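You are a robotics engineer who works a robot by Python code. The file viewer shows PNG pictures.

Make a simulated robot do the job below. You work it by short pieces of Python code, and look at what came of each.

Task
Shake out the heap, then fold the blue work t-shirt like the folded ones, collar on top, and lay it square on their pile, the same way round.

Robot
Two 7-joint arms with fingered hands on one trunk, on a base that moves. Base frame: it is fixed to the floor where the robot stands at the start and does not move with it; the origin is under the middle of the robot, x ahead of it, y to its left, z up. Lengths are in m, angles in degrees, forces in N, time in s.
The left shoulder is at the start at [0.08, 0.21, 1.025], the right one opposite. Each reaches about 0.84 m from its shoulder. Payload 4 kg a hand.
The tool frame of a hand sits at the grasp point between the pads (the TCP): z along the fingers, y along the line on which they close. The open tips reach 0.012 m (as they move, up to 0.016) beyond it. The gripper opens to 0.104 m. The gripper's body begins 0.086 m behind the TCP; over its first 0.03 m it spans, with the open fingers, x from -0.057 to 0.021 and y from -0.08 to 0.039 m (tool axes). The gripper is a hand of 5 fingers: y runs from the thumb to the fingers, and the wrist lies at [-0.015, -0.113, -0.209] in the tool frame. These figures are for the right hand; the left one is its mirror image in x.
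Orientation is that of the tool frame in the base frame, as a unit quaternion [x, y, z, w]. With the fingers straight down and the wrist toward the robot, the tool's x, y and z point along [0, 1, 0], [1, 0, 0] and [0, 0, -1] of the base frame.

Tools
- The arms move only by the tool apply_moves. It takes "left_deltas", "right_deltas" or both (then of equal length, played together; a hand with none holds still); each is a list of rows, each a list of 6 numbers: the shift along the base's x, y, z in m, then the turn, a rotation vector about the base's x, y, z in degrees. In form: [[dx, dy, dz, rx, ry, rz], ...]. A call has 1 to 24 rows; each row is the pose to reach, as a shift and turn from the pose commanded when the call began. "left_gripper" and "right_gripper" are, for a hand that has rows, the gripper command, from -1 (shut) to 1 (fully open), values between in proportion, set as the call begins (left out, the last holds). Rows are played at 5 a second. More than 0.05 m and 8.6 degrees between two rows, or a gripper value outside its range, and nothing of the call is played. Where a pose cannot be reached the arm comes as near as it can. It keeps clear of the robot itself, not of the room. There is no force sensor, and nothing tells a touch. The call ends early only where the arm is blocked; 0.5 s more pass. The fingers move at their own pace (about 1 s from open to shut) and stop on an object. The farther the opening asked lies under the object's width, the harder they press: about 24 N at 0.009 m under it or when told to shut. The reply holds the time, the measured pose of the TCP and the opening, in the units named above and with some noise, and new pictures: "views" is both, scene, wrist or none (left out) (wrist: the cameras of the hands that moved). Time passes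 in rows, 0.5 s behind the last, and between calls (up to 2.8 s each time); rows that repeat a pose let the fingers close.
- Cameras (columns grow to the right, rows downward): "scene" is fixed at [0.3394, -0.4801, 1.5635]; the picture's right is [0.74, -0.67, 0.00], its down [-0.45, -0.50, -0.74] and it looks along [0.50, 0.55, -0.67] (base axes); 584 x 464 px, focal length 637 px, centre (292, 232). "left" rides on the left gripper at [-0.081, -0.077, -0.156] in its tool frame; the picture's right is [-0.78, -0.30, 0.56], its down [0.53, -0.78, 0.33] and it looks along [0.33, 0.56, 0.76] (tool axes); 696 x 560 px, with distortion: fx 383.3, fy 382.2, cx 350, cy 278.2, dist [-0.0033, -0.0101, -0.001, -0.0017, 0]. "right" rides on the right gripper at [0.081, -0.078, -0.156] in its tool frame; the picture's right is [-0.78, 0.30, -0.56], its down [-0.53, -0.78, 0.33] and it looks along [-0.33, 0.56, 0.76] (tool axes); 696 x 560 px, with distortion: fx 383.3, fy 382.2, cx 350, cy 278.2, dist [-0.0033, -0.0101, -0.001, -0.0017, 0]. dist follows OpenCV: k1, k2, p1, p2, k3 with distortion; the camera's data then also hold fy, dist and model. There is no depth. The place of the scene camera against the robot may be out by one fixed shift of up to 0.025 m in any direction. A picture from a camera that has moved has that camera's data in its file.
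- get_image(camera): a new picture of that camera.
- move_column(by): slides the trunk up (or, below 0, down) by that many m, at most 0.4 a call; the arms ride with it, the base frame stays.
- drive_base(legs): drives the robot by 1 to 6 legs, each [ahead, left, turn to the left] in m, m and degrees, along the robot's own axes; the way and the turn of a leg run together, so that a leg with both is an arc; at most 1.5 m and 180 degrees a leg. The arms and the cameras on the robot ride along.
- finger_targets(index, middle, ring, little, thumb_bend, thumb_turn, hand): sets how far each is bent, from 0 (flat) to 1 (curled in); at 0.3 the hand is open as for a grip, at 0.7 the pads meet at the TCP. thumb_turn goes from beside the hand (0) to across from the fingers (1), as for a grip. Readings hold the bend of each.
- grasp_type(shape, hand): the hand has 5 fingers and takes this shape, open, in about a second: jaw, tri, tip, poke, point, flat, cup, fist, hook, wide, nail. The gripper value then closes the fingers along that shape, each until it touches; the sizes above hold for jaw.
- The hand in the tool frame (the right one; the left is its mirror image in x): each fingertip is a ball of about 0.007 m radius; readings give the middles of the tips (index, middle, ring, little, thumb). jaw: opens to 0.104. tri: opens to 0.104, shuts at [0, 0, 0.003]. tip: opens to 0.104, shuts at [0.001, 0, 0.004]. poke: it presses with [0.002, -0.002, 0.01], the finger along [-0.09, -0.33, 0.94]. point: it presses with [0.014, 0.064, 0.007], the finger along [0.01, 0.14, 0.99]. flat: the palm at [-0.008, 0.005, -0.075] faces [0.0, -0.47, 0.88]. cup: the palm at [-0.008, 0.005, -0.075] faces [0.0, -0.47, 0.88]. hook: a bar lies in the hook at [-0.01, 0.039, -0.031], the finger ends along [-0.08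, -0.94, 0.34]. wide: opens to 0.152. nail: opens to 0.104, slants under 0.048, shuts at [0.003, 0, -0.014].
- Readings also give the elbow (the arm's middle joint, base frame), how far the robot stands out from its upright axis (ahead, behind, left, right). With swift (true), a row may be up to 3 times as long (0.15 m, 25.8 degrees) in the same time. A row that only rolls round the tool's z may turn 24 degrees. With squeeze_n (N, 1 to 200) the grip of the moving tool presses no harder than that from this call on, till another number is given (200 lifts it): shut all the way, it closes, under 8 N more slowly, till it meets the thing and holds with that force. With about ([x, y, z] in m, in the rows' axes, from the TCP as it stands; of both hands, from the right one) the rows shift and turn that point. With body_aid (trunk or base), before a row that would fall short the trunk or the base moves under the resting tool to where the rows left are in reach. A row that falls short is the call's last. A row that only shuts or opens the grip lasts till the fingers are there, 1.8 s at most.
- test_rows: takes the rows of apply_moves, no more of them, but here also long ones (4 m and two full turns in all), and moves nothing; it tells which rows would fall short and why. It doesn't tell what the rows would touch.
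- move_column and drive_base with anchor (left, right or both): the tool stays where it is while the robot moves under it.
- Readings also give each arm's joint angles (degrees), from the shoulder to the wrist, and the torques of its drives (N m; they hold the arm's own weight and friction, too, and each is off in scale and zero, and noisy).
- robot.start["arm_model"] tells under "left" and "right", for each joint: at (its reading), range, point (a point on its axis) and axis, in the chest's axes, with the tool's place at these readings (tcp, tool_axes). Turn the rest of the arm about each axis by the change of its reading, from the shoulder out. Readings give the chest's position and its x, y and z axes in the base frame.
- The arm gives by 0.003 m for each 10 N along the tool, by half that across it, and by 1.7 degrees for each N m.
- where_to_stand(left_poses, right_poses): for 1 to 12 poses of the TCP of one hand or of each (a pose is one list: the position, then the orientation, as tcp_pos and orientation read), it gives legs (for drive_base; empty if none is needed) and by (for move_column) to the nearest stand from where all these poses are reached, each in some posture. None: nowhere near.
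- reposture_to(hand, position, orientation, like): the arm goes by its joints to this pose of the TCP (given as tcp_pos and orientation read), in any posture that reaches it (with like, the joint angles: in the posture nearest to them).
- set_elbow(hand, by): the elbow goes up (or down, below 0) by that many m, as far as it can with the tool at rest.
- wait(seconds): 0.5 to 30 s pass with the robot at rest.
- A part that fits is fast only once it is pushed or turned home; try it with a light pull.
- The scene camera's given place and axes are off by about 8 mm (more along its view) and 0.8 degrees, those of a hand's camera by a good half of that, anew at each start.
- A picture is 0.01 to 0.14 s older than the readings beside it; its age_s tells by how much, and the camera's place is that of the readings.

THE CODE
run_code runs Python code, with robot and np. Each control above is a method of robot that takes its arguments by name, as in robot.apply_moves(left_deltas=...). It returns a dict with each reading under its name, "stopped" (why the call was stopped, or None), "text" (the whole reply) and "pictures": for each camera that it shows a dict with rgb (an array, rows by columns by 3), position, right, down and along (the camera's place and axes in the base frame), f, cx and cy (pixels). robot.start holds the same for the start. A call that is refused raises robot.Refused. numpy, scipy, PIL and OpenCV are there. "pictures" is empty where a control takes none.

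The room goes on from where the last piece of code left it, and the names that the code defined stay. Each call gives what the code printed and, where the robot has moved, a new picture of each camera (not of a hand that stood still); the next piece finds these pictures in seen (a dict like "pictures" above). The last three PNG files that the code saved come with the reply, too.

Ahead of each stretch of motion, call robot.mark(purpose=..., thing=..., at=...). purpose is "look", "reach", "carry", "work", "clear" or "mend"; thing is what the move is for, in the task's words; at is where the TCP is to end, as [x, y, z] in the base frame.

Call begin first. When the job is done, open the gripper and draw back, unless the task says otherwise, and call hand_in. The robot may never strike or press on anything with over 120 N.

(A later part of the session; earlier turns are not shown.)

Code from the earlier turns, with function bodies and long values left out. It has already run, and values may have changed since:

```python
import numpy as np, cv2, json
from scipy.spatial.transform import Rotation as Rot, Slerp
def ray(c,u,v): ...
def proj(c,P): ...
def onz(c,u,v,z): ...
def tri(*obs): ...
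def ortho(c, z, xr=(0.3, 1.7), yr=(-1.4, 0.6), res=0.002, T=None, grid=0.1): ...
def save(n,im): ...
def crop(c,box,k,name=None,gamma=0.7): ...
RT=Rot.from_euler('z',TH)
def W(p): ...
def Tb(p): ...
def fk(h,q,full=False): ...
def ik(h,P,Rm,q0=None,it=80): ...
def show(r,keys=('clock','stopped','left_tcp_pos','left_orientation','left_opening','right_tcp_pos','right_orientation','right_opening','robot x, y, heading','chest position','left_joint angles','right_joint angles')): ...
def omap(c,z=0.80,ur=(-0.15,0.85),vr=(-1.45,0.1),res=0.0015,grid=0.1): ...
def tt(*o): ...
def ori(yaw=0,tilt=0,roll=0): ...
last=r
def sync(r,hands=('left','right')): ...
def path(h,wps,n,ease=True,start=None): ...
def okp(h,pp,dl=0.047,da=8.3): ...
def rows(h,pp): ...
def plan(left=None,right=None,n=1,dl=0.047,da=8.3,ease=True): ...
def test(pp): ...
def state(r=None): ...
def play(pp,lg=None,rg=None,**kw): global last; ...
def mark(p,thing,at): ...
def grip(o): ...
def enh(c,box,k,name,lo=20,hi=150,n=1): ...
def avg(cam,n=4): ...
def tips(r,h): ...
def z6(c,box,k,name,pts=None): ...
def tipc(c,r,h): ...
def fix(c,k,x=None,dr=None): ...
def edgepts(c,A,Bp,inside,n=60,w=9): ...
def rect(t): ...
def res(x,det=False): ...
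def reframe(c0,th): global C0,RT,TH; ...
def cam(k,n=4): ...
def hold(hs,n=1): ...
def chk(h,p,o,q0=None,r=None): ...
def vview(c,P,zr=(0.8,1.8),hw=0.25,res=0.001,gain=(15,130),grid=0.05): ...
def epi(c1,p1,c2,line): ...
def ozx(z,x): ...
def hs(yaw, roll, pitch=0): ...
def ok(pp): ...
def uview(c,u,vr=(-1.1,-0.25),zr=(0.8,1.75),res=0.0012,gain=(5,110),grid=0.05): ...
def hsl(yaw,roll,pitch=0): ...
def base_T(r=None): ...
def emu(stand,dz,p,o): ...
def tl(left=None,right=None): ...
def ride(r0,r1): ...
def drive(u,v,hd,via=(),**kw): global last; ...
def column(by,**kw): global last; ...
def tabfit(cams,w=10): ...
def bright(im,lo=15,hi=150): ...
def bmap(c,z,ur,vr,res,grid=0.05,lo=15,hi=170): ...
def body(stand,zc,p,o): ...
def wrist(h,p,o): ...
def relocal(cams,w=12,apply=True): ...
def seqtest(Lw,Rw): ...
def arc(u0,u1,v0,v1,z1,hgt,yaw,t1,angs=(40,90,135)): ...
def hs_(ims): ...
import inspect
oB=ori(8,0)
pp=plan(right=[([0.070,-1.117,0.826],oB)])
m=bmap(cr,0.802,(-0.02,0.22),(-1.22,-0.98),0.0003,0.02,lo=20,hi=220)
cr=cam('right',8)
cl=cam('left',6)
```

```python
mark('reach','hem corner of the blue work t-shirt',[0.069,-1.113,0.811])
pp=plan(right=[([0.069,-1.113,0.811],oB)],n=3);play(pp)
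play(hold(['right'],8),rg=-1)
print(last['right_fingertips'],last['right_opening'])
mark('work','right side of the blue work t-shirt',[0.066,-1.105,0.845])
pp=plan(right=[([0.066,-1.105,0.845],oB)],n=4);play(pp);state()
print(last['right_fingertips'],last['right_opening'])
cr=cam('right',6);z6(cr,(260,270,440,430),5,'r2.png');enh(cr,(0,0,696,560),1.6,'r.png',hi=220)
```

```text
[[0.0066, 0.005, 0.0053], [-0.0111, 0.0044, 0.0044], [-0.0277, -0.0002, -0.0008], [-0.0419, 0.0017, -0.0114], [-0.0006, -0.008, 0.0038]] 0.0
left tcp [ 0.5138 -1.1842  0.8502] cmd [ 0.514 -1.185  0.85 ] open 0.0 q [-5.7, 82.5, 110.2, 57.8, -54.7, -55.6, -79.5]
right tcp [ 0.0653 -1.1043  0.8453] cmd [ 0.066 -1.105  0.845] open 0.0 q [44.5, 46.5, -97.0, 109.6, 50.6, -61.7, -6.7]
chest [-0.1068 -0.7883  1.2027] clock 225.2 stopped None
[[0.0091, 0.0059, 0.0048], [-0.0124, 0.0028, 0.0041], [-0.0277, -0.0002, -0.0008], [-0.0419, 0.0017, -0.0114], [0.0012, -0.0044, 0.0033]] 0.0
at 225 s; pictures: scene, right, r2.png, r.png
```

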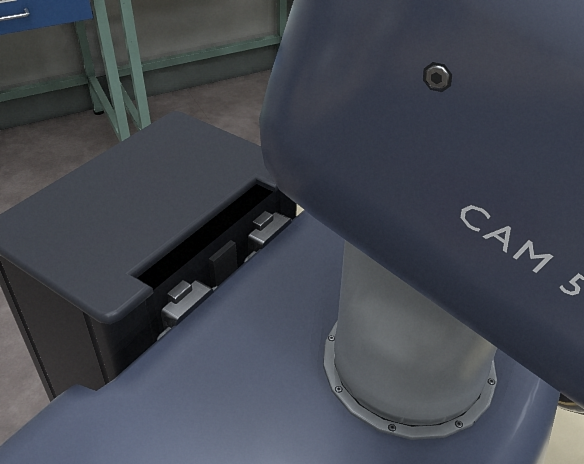

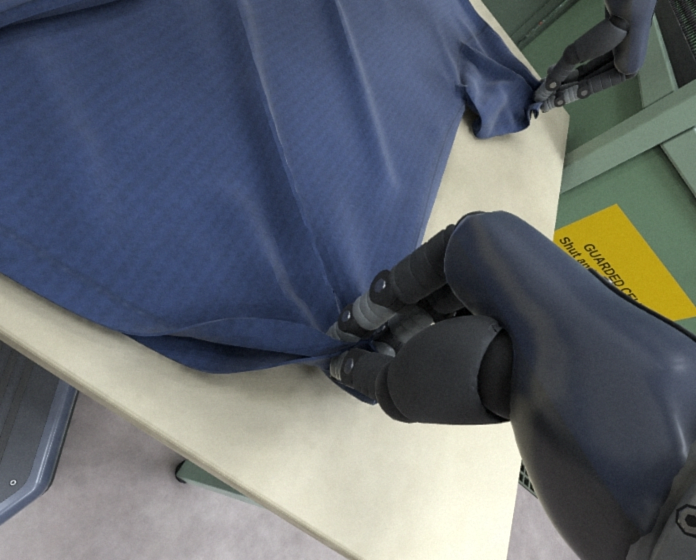

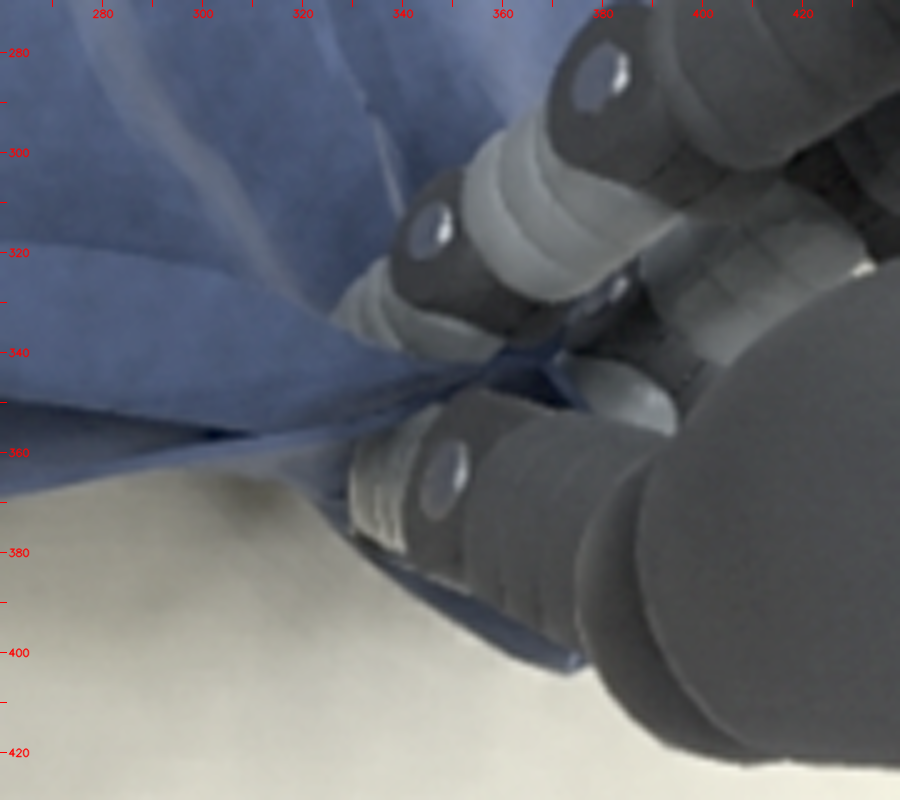

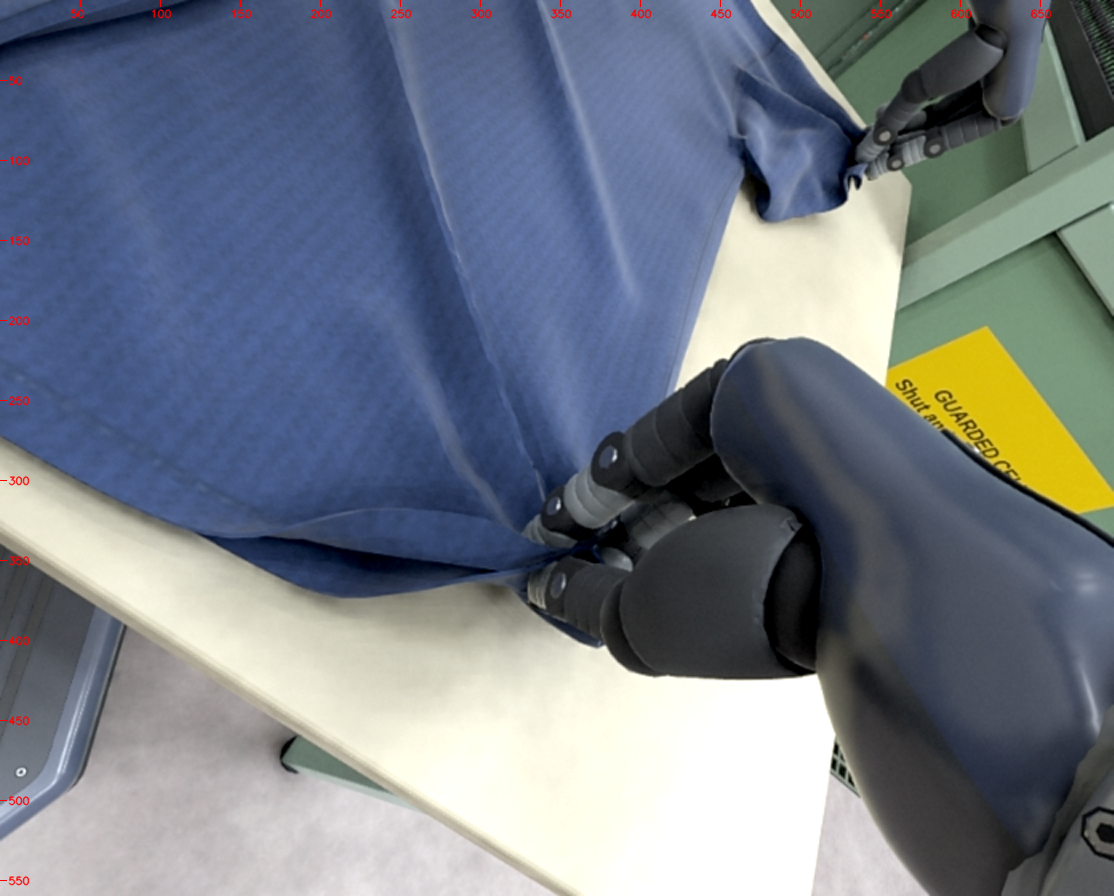

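```python
RX=lambda a:Rot.from_euler('x',a,degrees=True)
L=[([0.514,-1.135,0.925],ori(-70,2),0.25),([0.514,-1.04,0.958],ori(-70,5),0.5),([0.514,-0.955,0.935],ori(-70,8),0.75),([0.514,-0.905,0.885],ori(-70,10),1)]
R_=[([0.060,-1.082,0.860],RX(-7)*oB,0.25),([0.055,-1.053,0.866],RX(-15)*oB,0.5),([0.052,-1.028,0.860],RX(-22)*oB,0.75),([0.050,-1.010,0.846],RX(-28)*oB,1)]
pp=plan(left=L,right=R_,n=12)
t=tl(left=pp['left'],right=pp['right']);print(len(pp['left']),t)
if 'every row' in t:
    mark('work','right side of the blue work t-shirt',[0.514,-0.905,0.885])
    play(pp);state()
    cr=cam('right',6);cl=cam('left',6)
    enh(cr,(0,0,696,560),1.6,'r.png',hi=220);enh(cl,(0,0,696,560),1.6,'l.png',hi=220)
    save('m.png',hs_([bmap(c,0.802,(-0.05,0.78),(-1.25,-0.7),0.001,0.05,lo=20,hi=220) for c in (cl,cr)]))
```

```text
12 every row is in reach
left tcp [ 0.5138 -0.9038  0.8854] cmd [ 0.514 -0.905  0.885] open 0.0 q [17.2, 85.6, 113.0, 93.3, -44.4, -94.4, -126.9]
right tcp [ 0.0495 -1.009   0.8465] cmd [ 0.05  -1.01   0.846] open 0.0 q [25.7, 36.3, -117.3, 123.2, -6.2, -85.8, 22.2]
chest [-0.1067 -0.7874  1.2014] clock 228.3 stopped None
at 228 s; pictures: scene, right, left, r.png, l.png, m.png
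```

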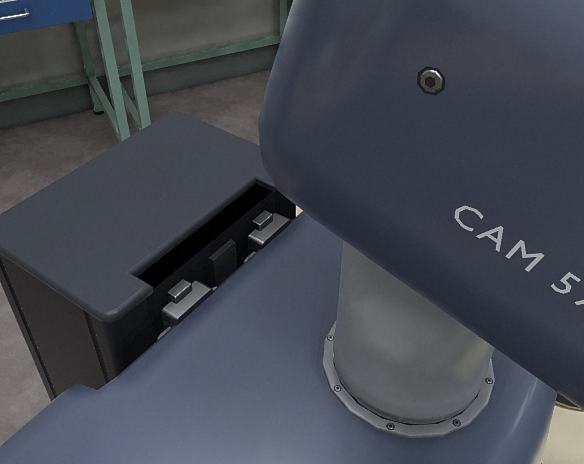

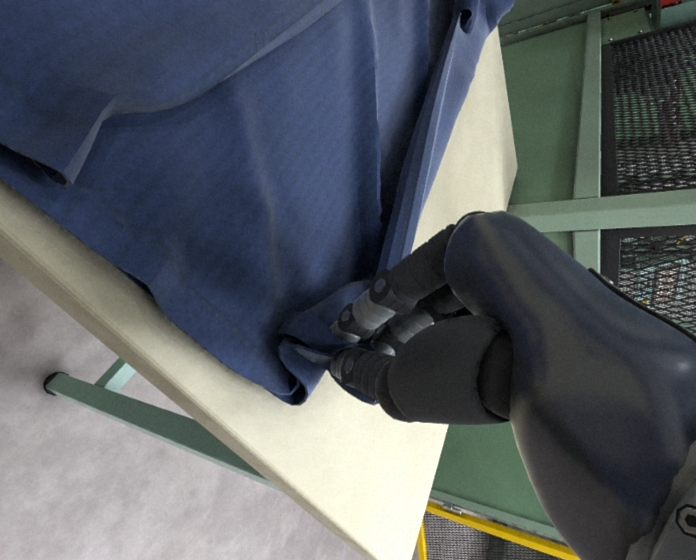

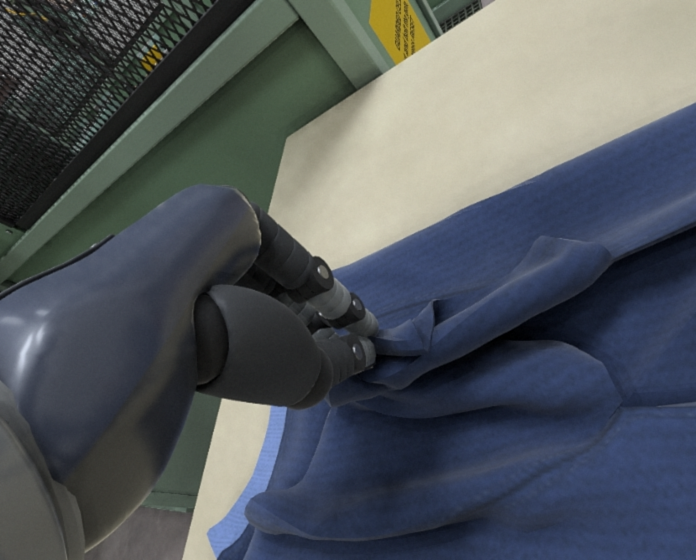

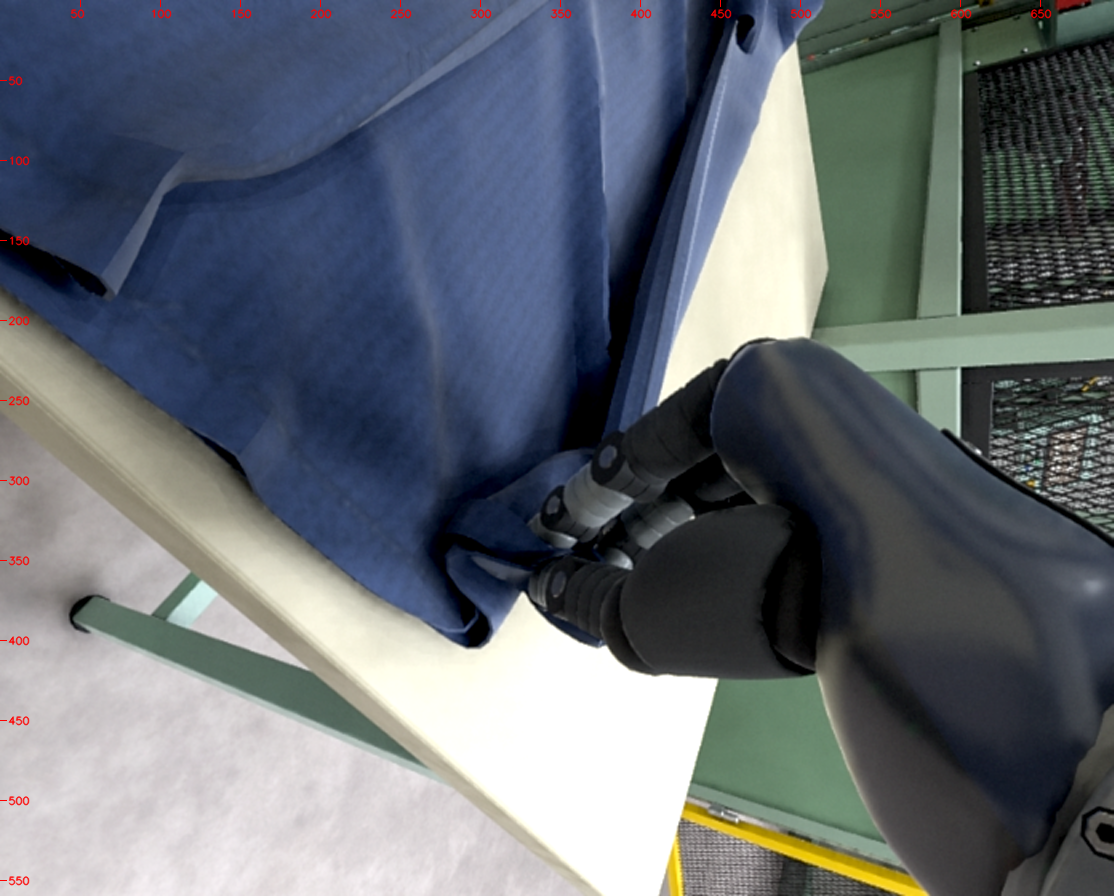

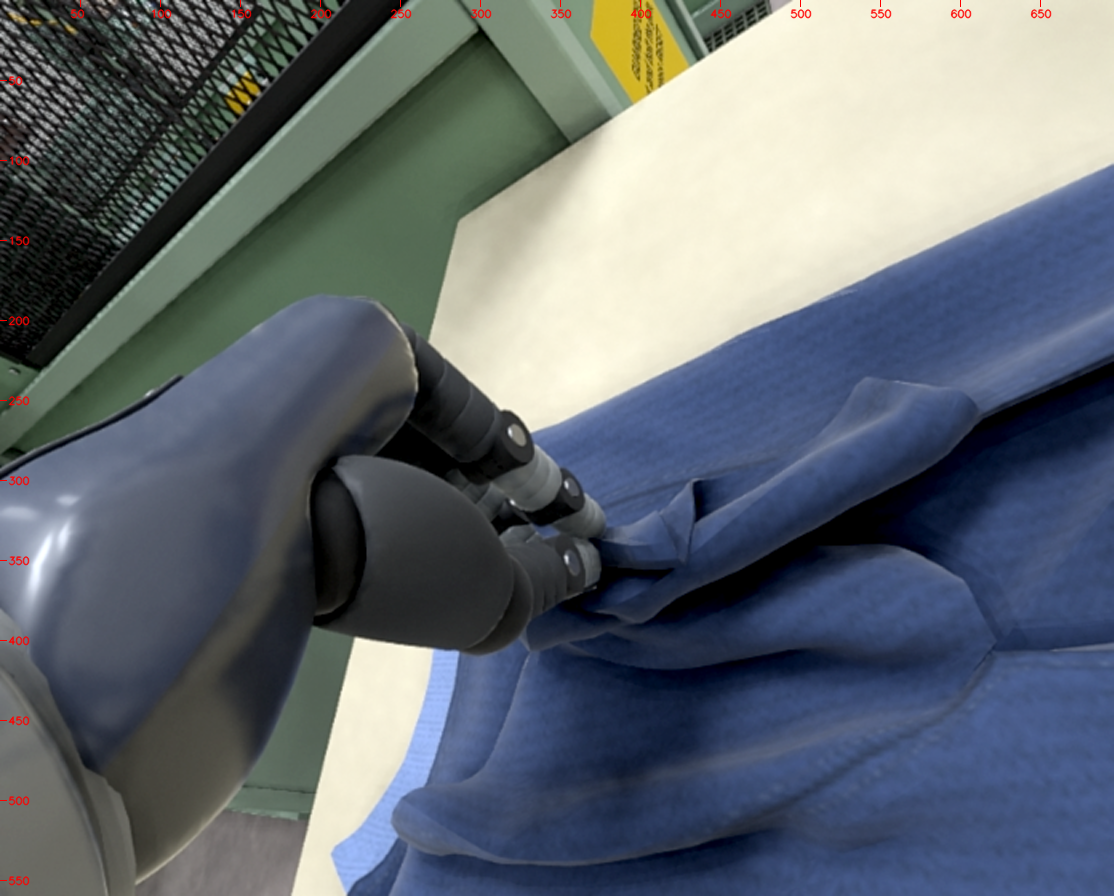

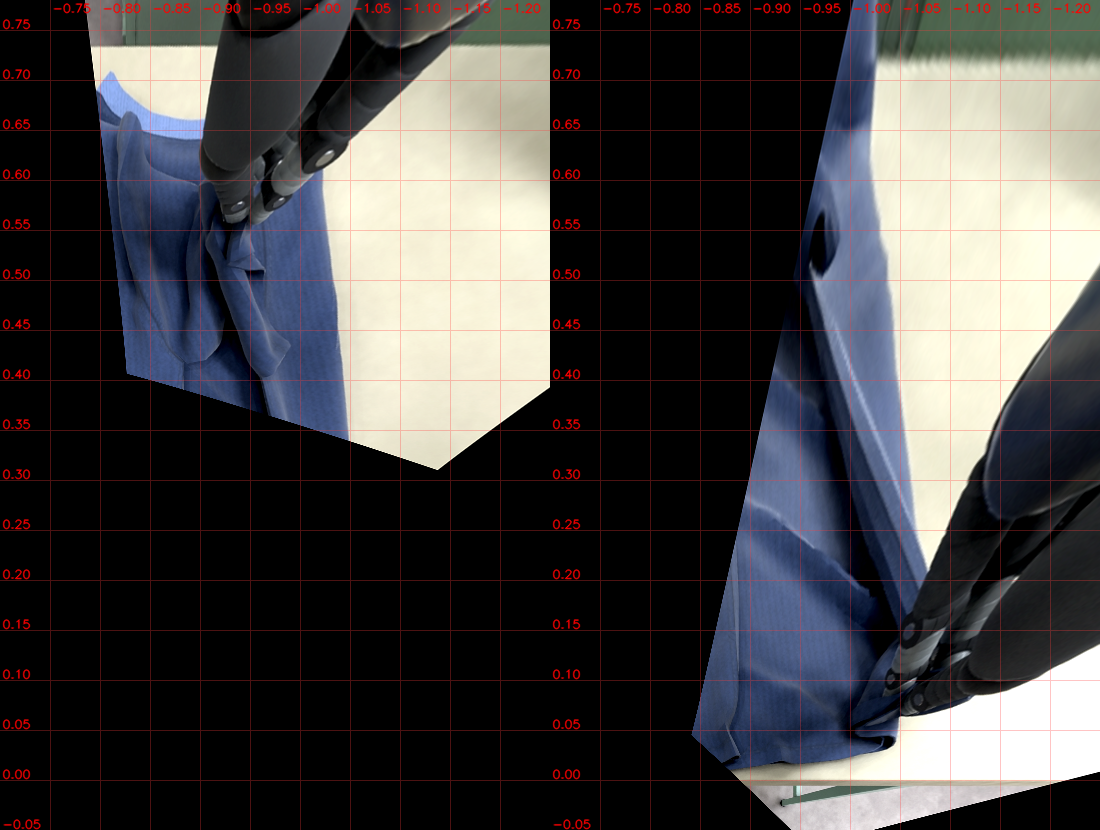

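```python
for a in (-42,-35,-28):
    L=[([0.514,-0.897,0.833],ori(-70,14))]
    R_=[([0.050,-0.982,0.826],RX(a)*oB)]
    pp=plan(left=L,right=R_,n=5)
    t=tl(left=pp['left'],right=pp['right']);print(a,len(pp['left']),t)
    if 'every row' in t: break
if 'every row' in t:
    mark('work','right side of the blue work t-shirt',[0.514,-0.897,0.833])
    play(pp);state()
    cr=cam('right',6);cl=cam('left',6)
    enh(cr,(0,0,696,560),1.6,'r.png',hi=220);enh(cl,(0,0,696,560),1.6,'l.png',hi=220)
    save('m.png',hs_([bmap(c,0.802,(-0.05,0.78),(-1.25,-0.7),0.001,0.05,lo=20,hi=220) for c in (cl,cr)]))
```

```text
-42 5 every row is in reach
left tcp [ 0.5135 -0.8953  0.8332] cmd [ 0.514 -0.897  0.833] open 0.0 q [22.3, 78.6, 119.0, 87.6, -37.8, -94.1, -132.9]
right tcp [ 0.0494 -0.9806  0.8265] cmd [ 0.05  -0.982  0.826] open 0.0 q [10.6, 28.5, -119.5, 114.0, -25.1, -97.0, 24.2]
chest [-0.1066 -0.7868  1.2011] clock 229.9 stopped None
at 230 s; pictures: scene, right, left, r.png, l.png, m.png
```

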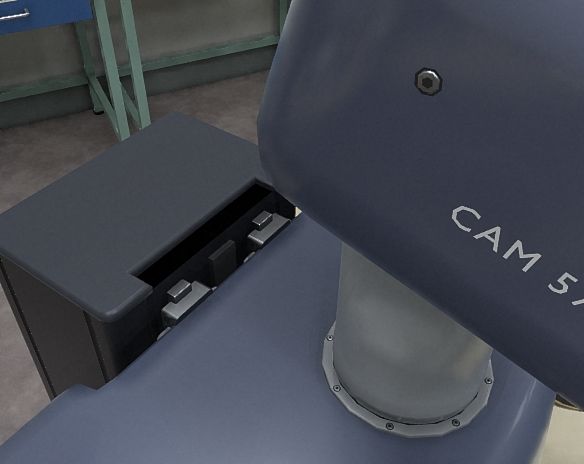

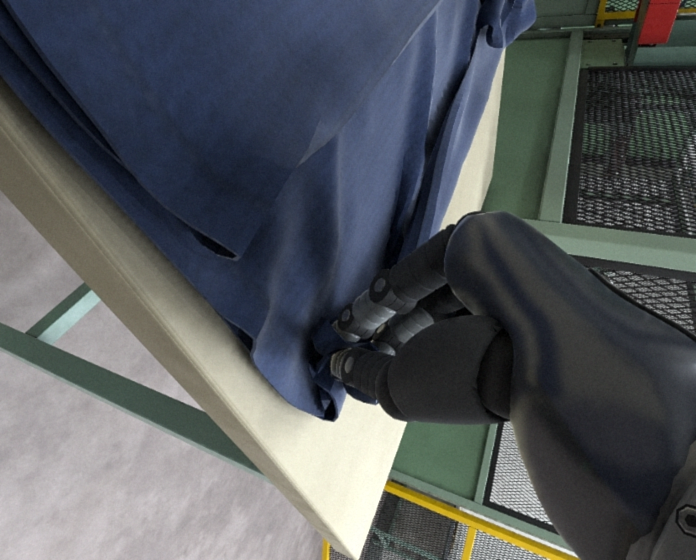

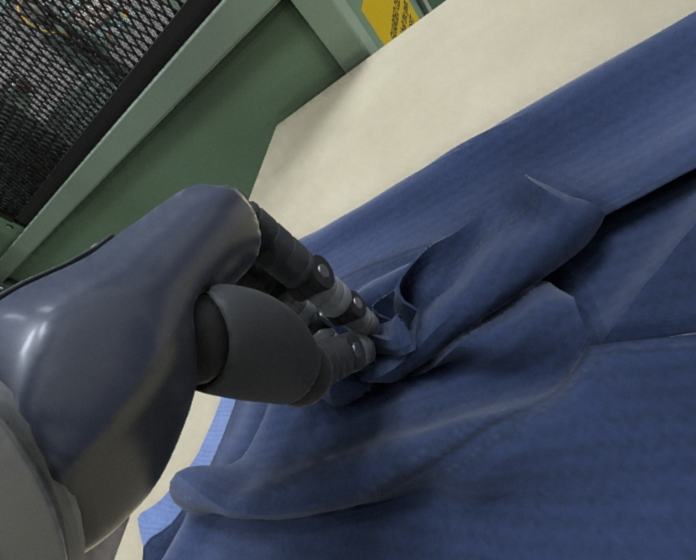

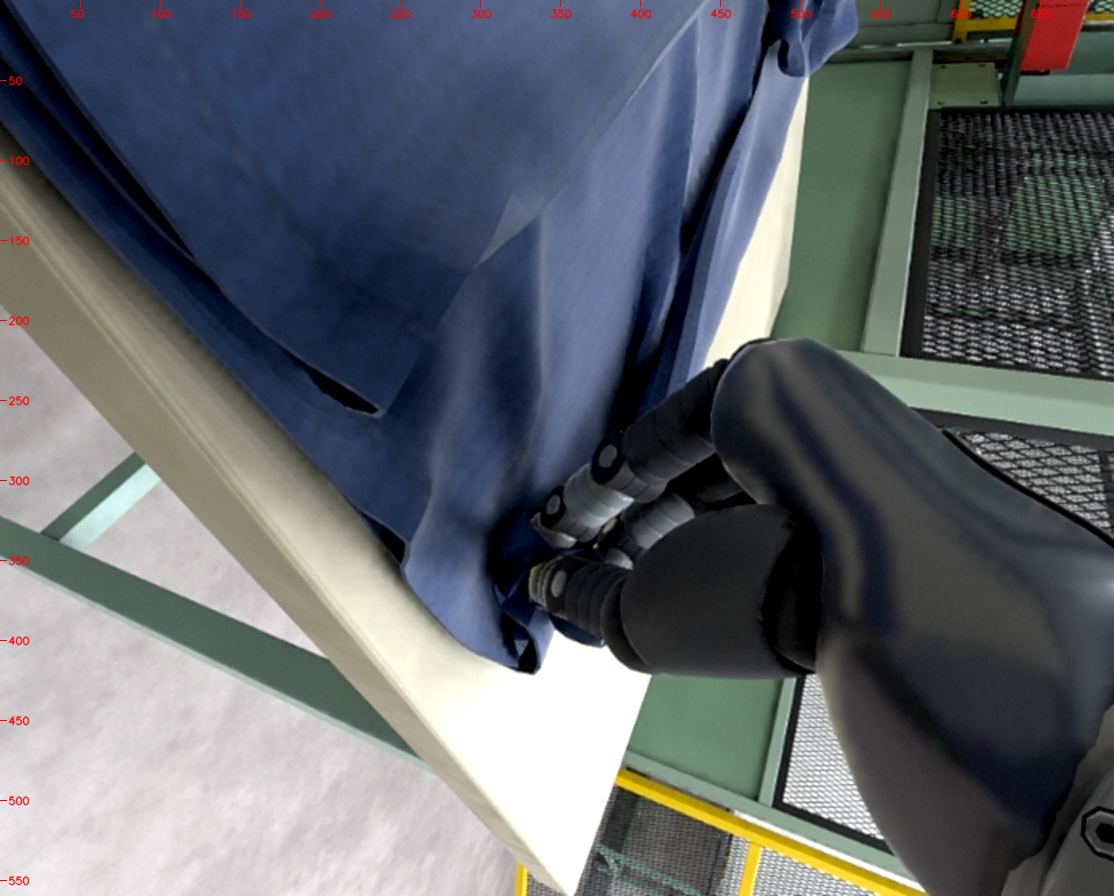

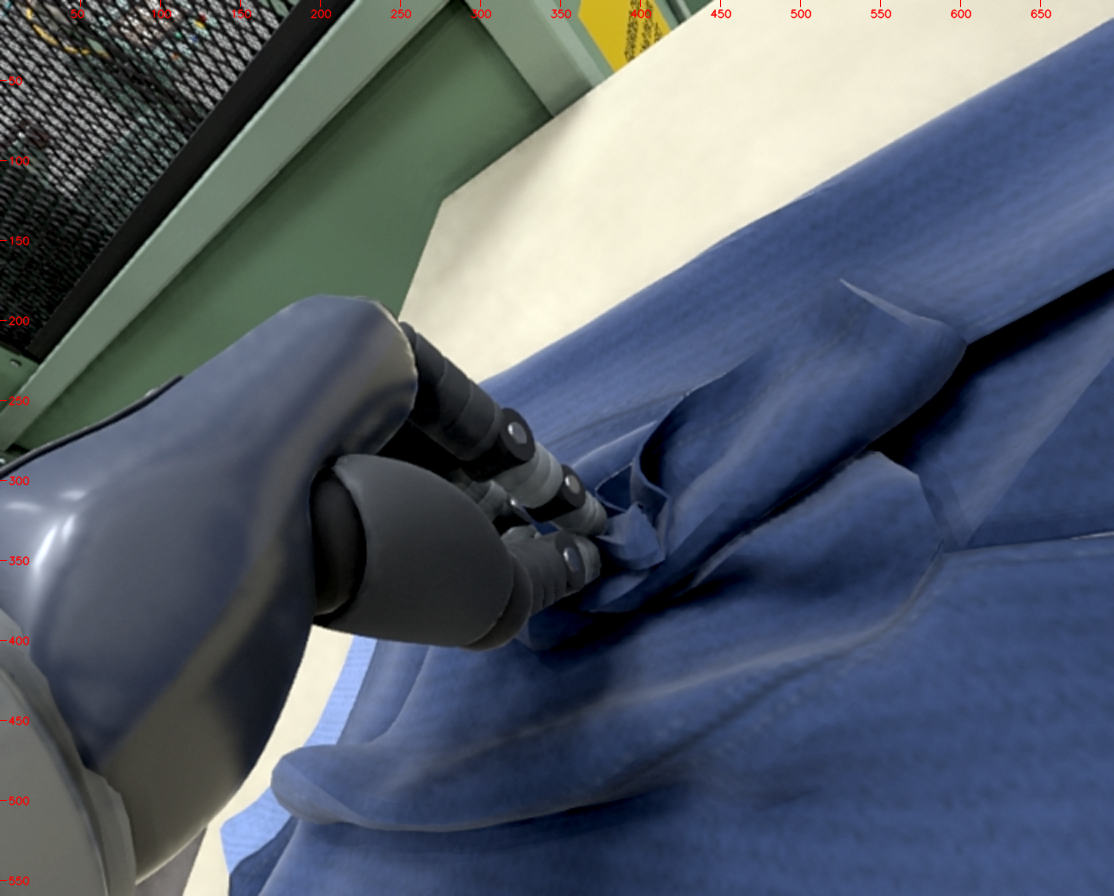

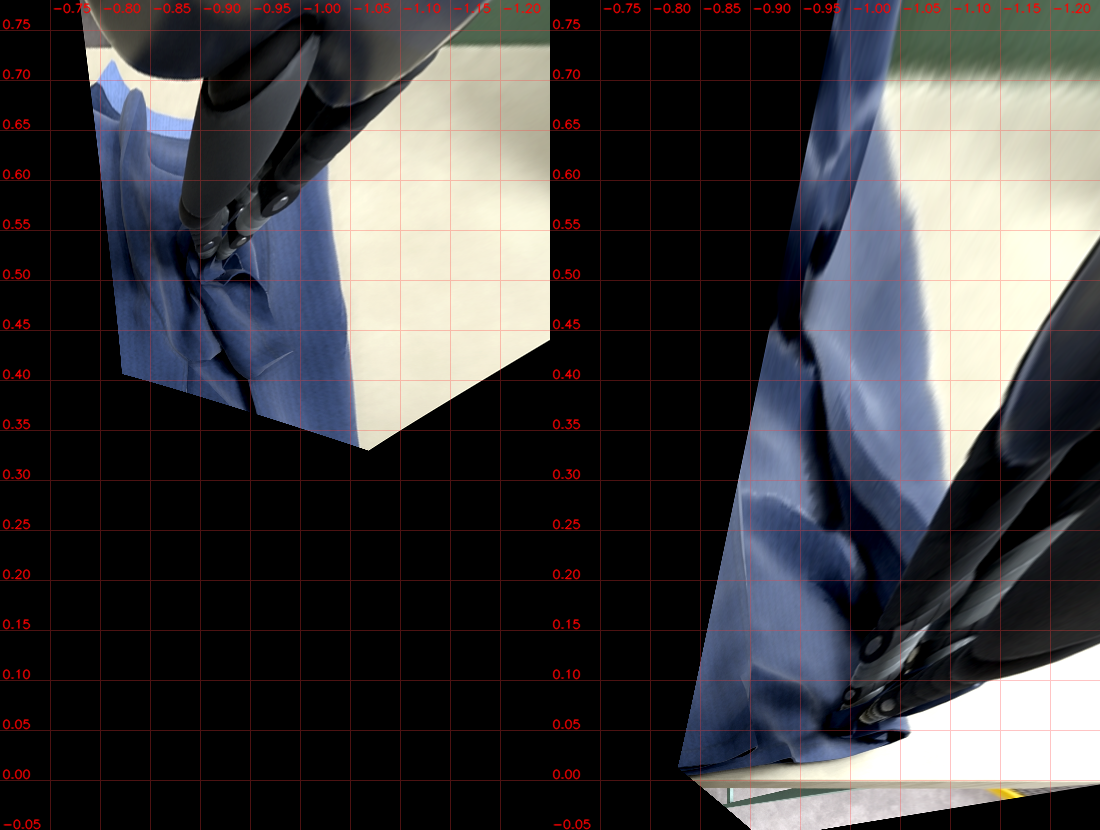

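```python
pp=plan(left=[([0.514,-0.882,0.831],ori(-70,14))],right=[([0.049,-0.974,0.825],RX(-42)*oB)],n=2);play(pp)
mark('clear','blue work t-shirt',[0.47,-0.85,1.02])
pp=plan(left=[([0.514,-0.878,0.839],ori(-70,14))],right=[([0.049,-0.968,0.833],RX(-42)*oB)],n=4,ease=False)
play(pp,lg=grip(0.036),rg=grip(0.036))
pp=plan(left=[([0.51,-0.868,0.88],ori(-70,12),0.3),([0.47,-0.85,1.02],ori(-55,0),1)],right=[([0.049,-0.95,0.87],RX(-35)*oB,0.3),([0.13,-1.02,1.0],RX(-5)*ori(0,0),1)])
t=tl(left=pp['left'],right=pp['right']);print(len(pp['left']),t)
if 'every row' in t:
    play(pp);state()
    cr=cam('right',6);cl=cam('left',6)
    enh(cr,(0,0,696,560),1.6,'r.png',hi=220);enh(cl,(0,0,696,560),1.6,'l.png',hi=220)
    save('m.png',hs_([bmap(c,0.805,(-0.05,0.78),(-1.2,-0.65),0.001,0.05,lo=20,hi=220) for c in (cl,cr)]))
```

```text
7 every row is in reach
left tcp [ 0.4699 -0.8488  1.0202] cmd [ 0.47 -0.85  1.02] open 0.0364 q [8.5, 99.6, 89.9, 112.1, -64.5, -100.7, -110.8]
right tcp [ 0.1298 -1.0187  1.0006] cmd [ 0.13 -1.02  1.  ] open 0.037 q [-12.8, 43.6, -45.1, 116.9, 28.2, -106.7, 13.7]
chest [-0.1062 -0.7871  1.2018] clock 234.0 stopped None
at 234 s; pictures: scene, right, left, r.png, l.png, m.png
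```

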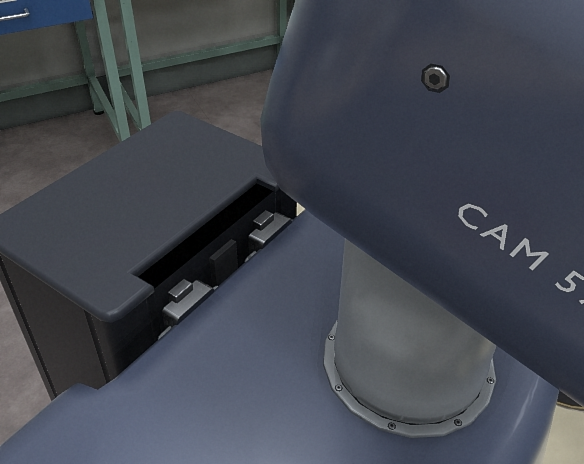

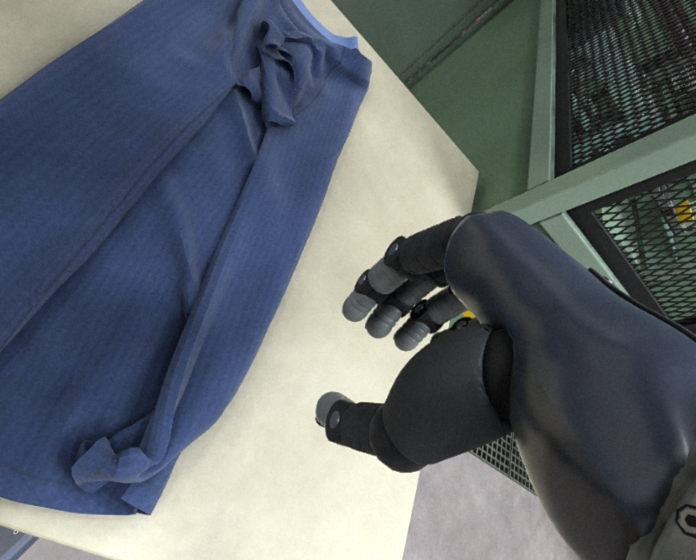

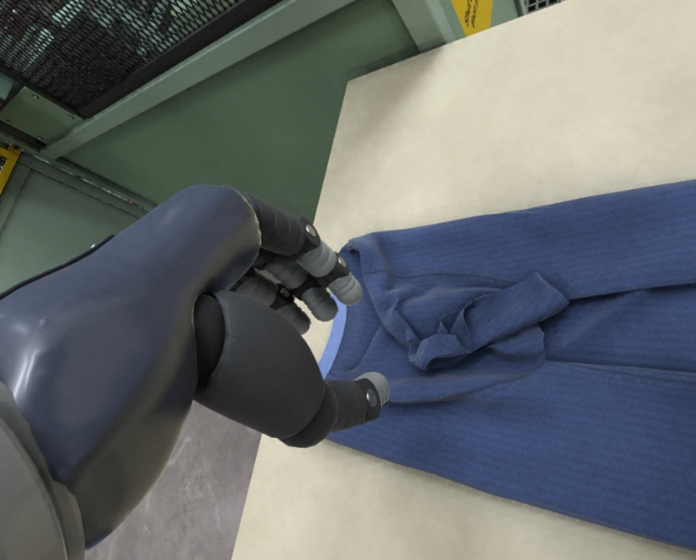

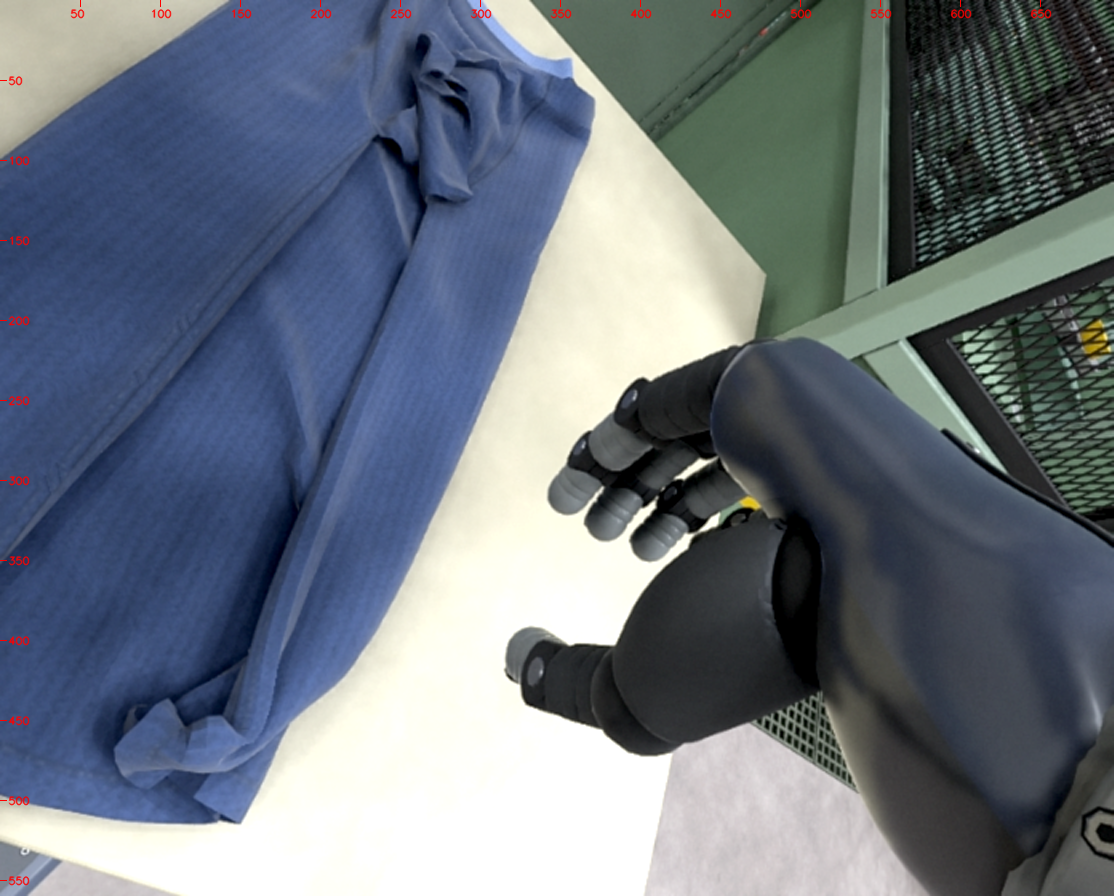

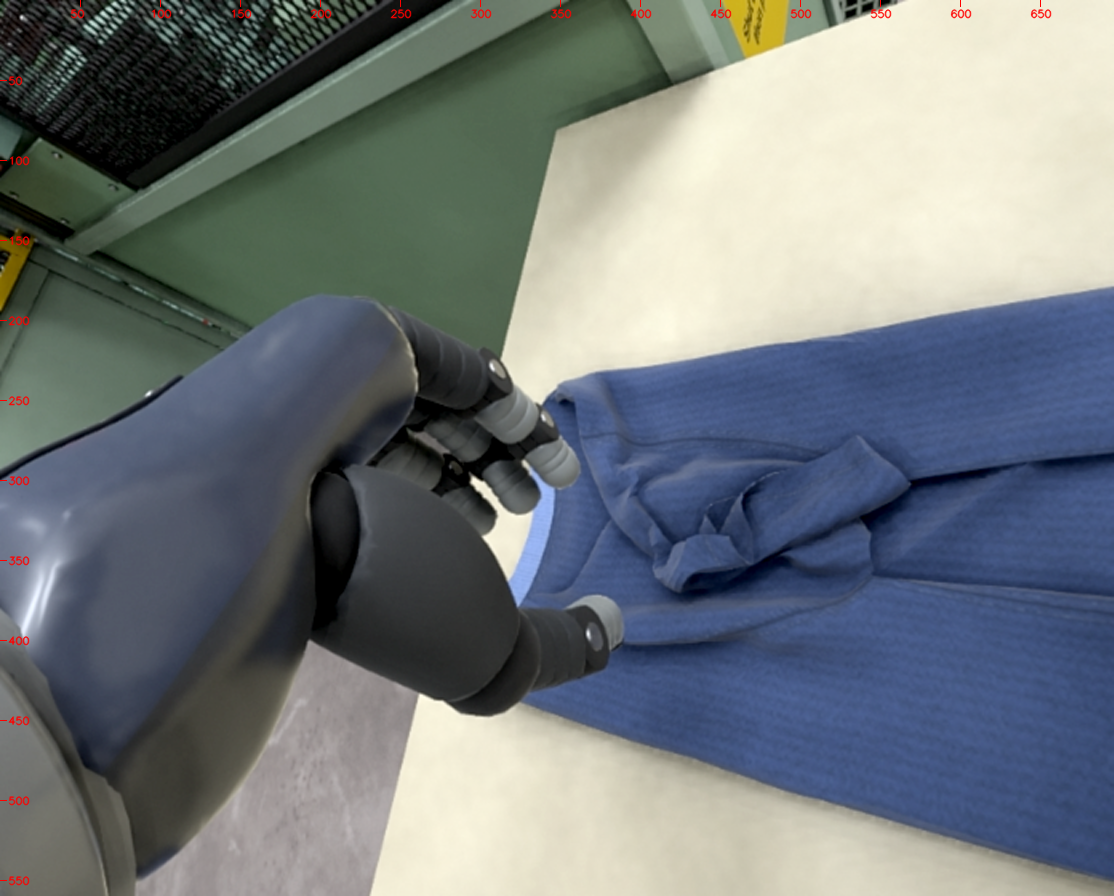

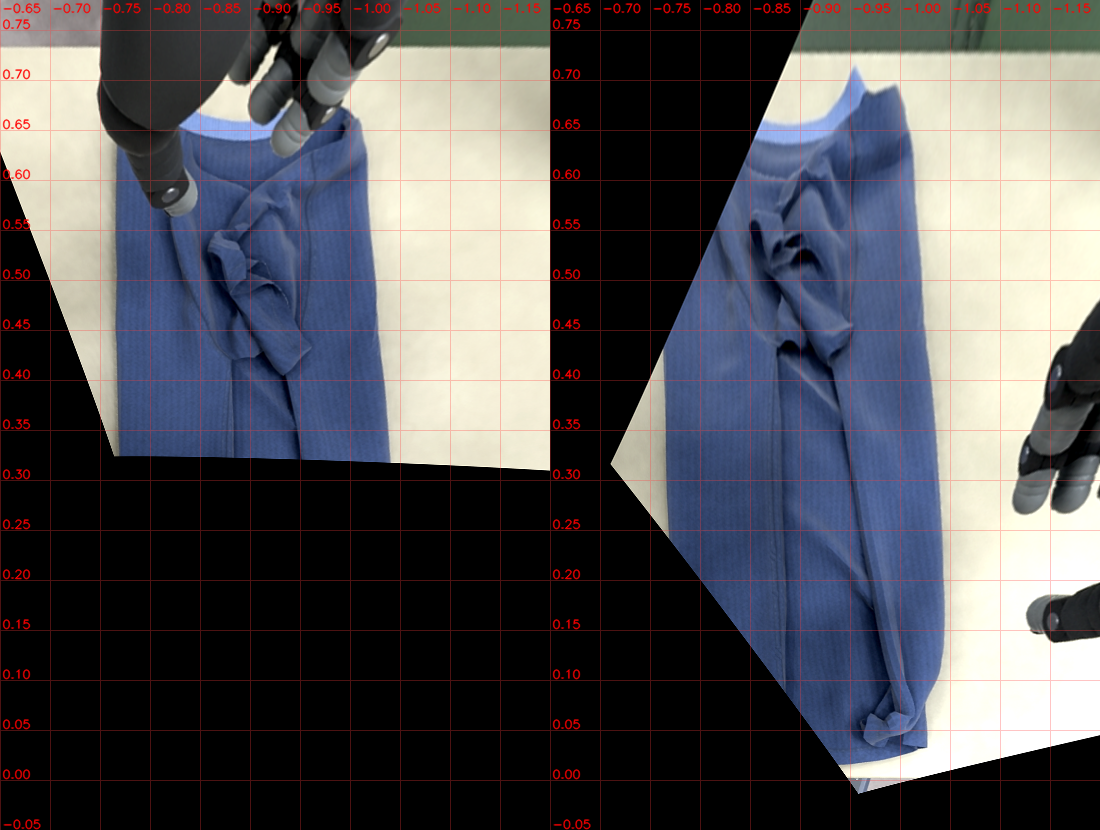

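```python
cr=cam('right',8);cl=cam('left',8)
a=z6(cl,(340,230,600,430),4,None);b=z6(cr,(210,0,390,150),5,None)
save('a.png',a);save('b.png',b)
z6(cr,(40,390,240,530),5,'c.png')
print(Tb(cl['position']),Tb(cr['position']))
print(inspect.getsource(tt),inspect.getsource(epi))
```

```text
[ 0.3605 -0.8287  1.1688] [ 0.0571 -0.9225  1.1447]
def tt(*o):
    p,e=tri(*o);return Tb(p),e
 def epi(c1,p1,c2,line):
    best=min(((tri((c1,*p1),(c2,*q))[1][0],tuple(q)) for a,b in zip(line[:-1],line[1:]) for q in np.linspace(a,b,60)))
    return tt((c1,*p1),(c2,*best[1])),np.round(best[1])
at 234 s; pictures: a.png, b.png, c.png
```

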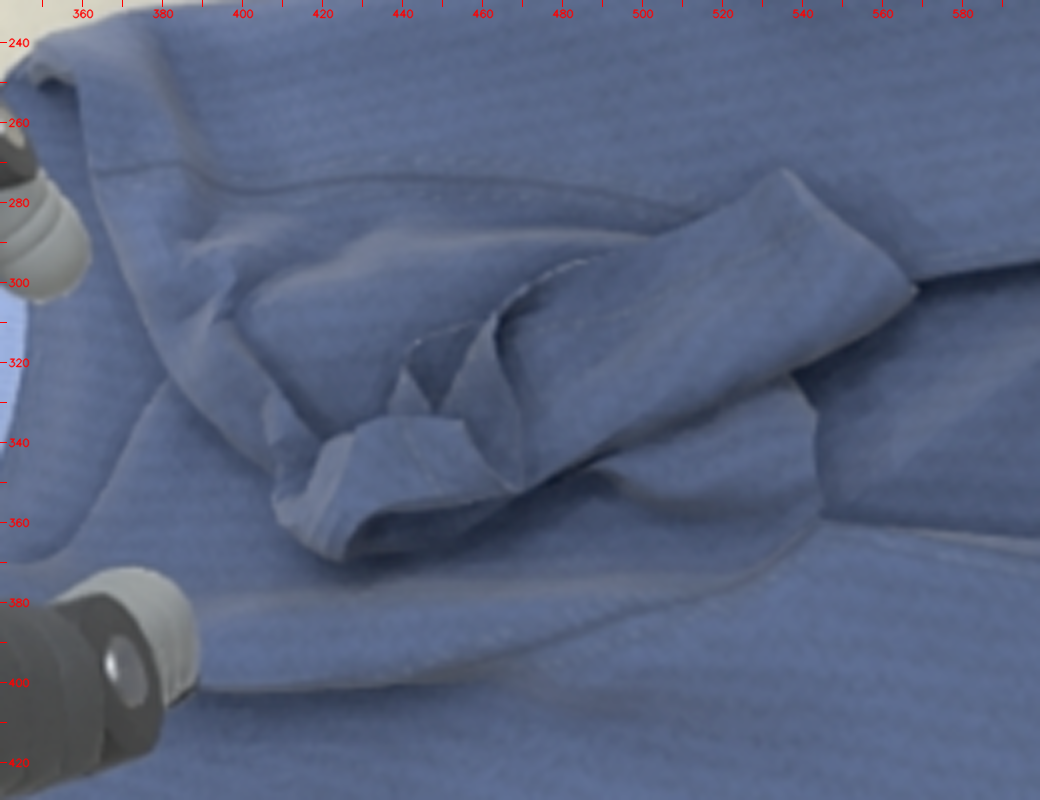

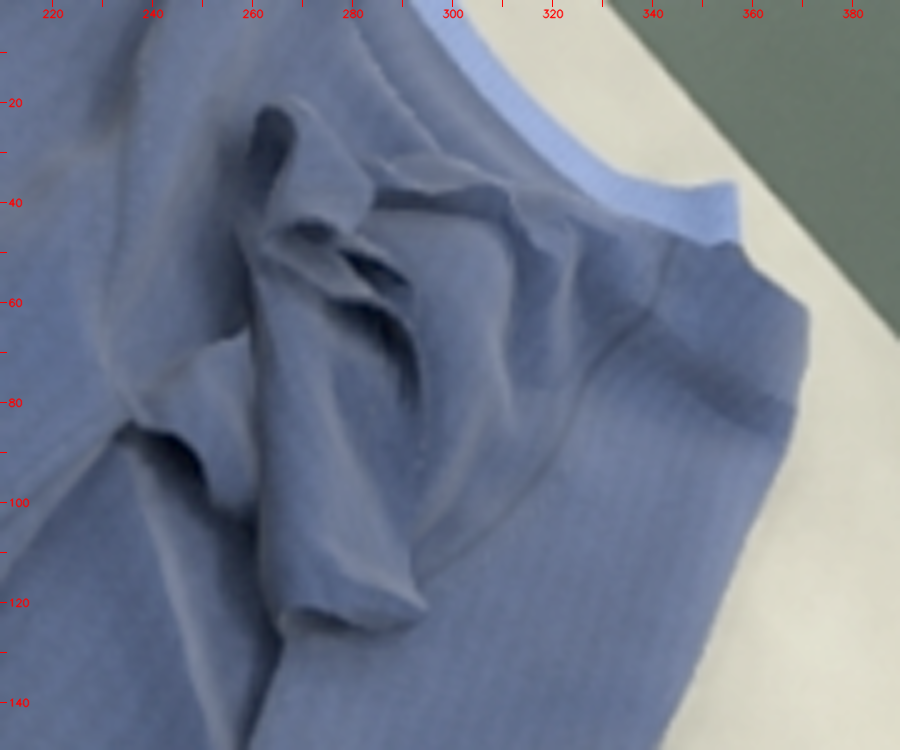

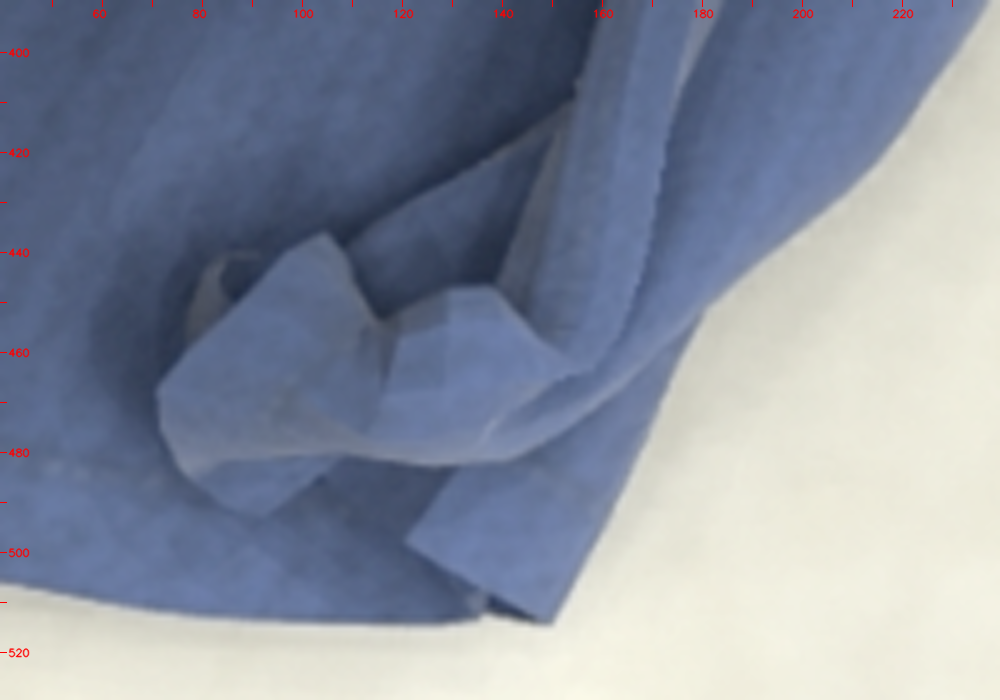

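```python
for a,b in [((535,272),(294,121)),((568,302),(267,123)),((424,369),(262,21)),((544,359),(236,84)),((455,335),(277,46)),((463,308),(290,64)),((362,273),(344,47)),((372,232),(371,61)),((408,355),(269,19))]:
    print(a,b,tt((cl,*a),(cr,*b)))
# same scale top-down maps at several heights, to compare
ims=[]
for z in (0.805,0.82,0.835):
    ims.append(np.vstack([bmap(c,z,(0.38,0.72),(-1.05,-0.75),0.0008,0.05,lo=20,hi=140) for c in (cl,cr)]))
save('m.png',hs_(ims))
```

```text
(535, 272) (294, 121) (array([ 0.4286, -0.9508,  0.8282]), [0.0015, 0.0015])
(568, 302) (267, 123) (array([ 0.4037, -0.9283,  0.8197]), [0.0003, 0.0003])
(424, 369) (262, 21) (array([ 0.5176, -0.8549,  0.8305]), [0.0009, 0.0009])
(544, 359) (236, 84) (array([ 0.4194, -0.8792,  0.8171]), [0.0004, 0.0004])
(455, 335) (277, 46) (array([ 0.4871, -0.8868,  0.8427]), [0.0015, 0.0015])
(463, 308) (290, 64) (array([ 0.4825, -0.9106,  0.842 ]), [0.0029, 0.0029])
(362, 273) (344, 47) (array([ 0.6032, -0.9473,  0.839 ]), [0.0018, 0.0018])
(372, 232) (371, 61) (array([ 0.5801, -0.983 ,  0.8673]), [0.0013, 0.0013])
(408, 355) (269, 19) (array([ 0.5347, -0.8619,  0.83  ]), [0.0051, 0.0051])
at 234 s; pictures: m.png
```

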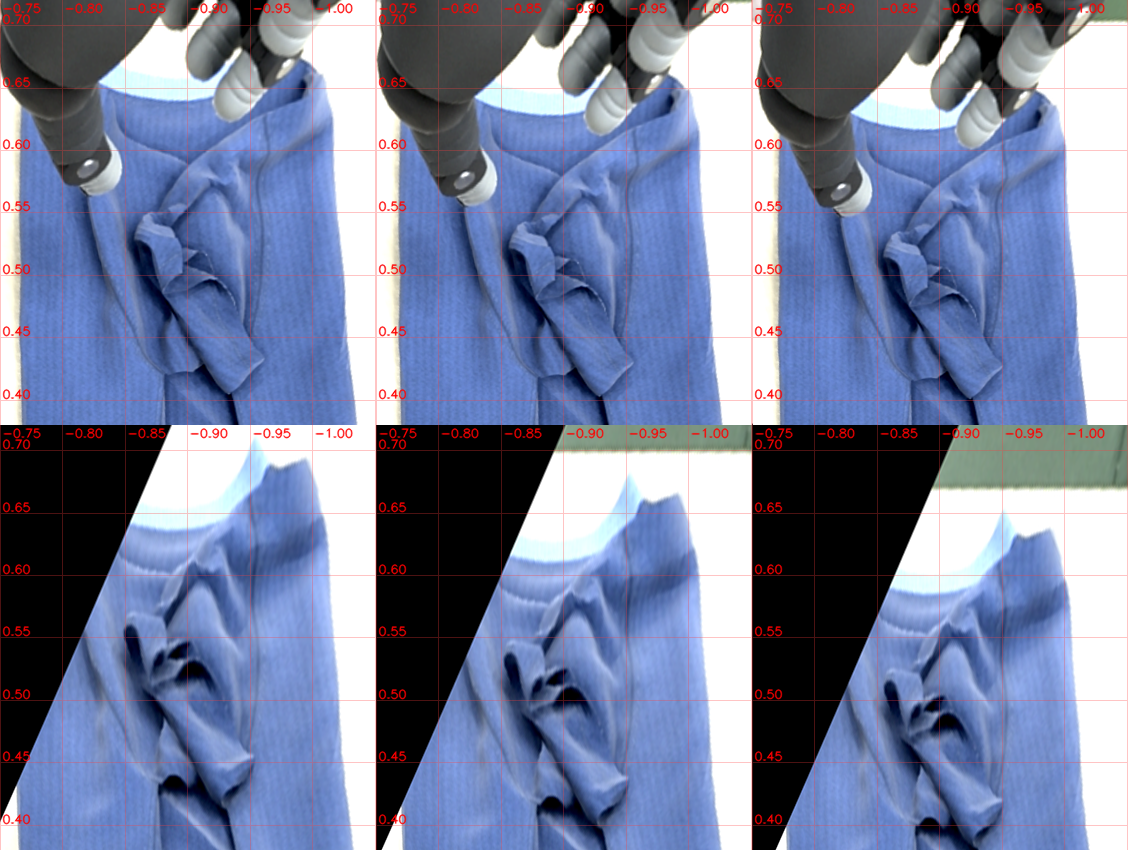

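```python
print(base_T())
r=robot.where_to_stand(left_poses=[list(W([0.655,-0.778,0.815]))+list((RT*ori(-15,3)).as_quat())],right_poses=[list(W([0.648,-0.995,0.815]))+list((RT*ori(15,3)).as_quat())])
print(r['text'][:400])
```

```text
(np.float64(-0.10833344924053462), np.float64(-0.7858739517454442), np.float64(-62.15166773306711))
legs: [[0.075, 0.075, 0.0], [0.0, 0.0, 60.0]]
by: -0.1
at 234 s; pictures: scene
```

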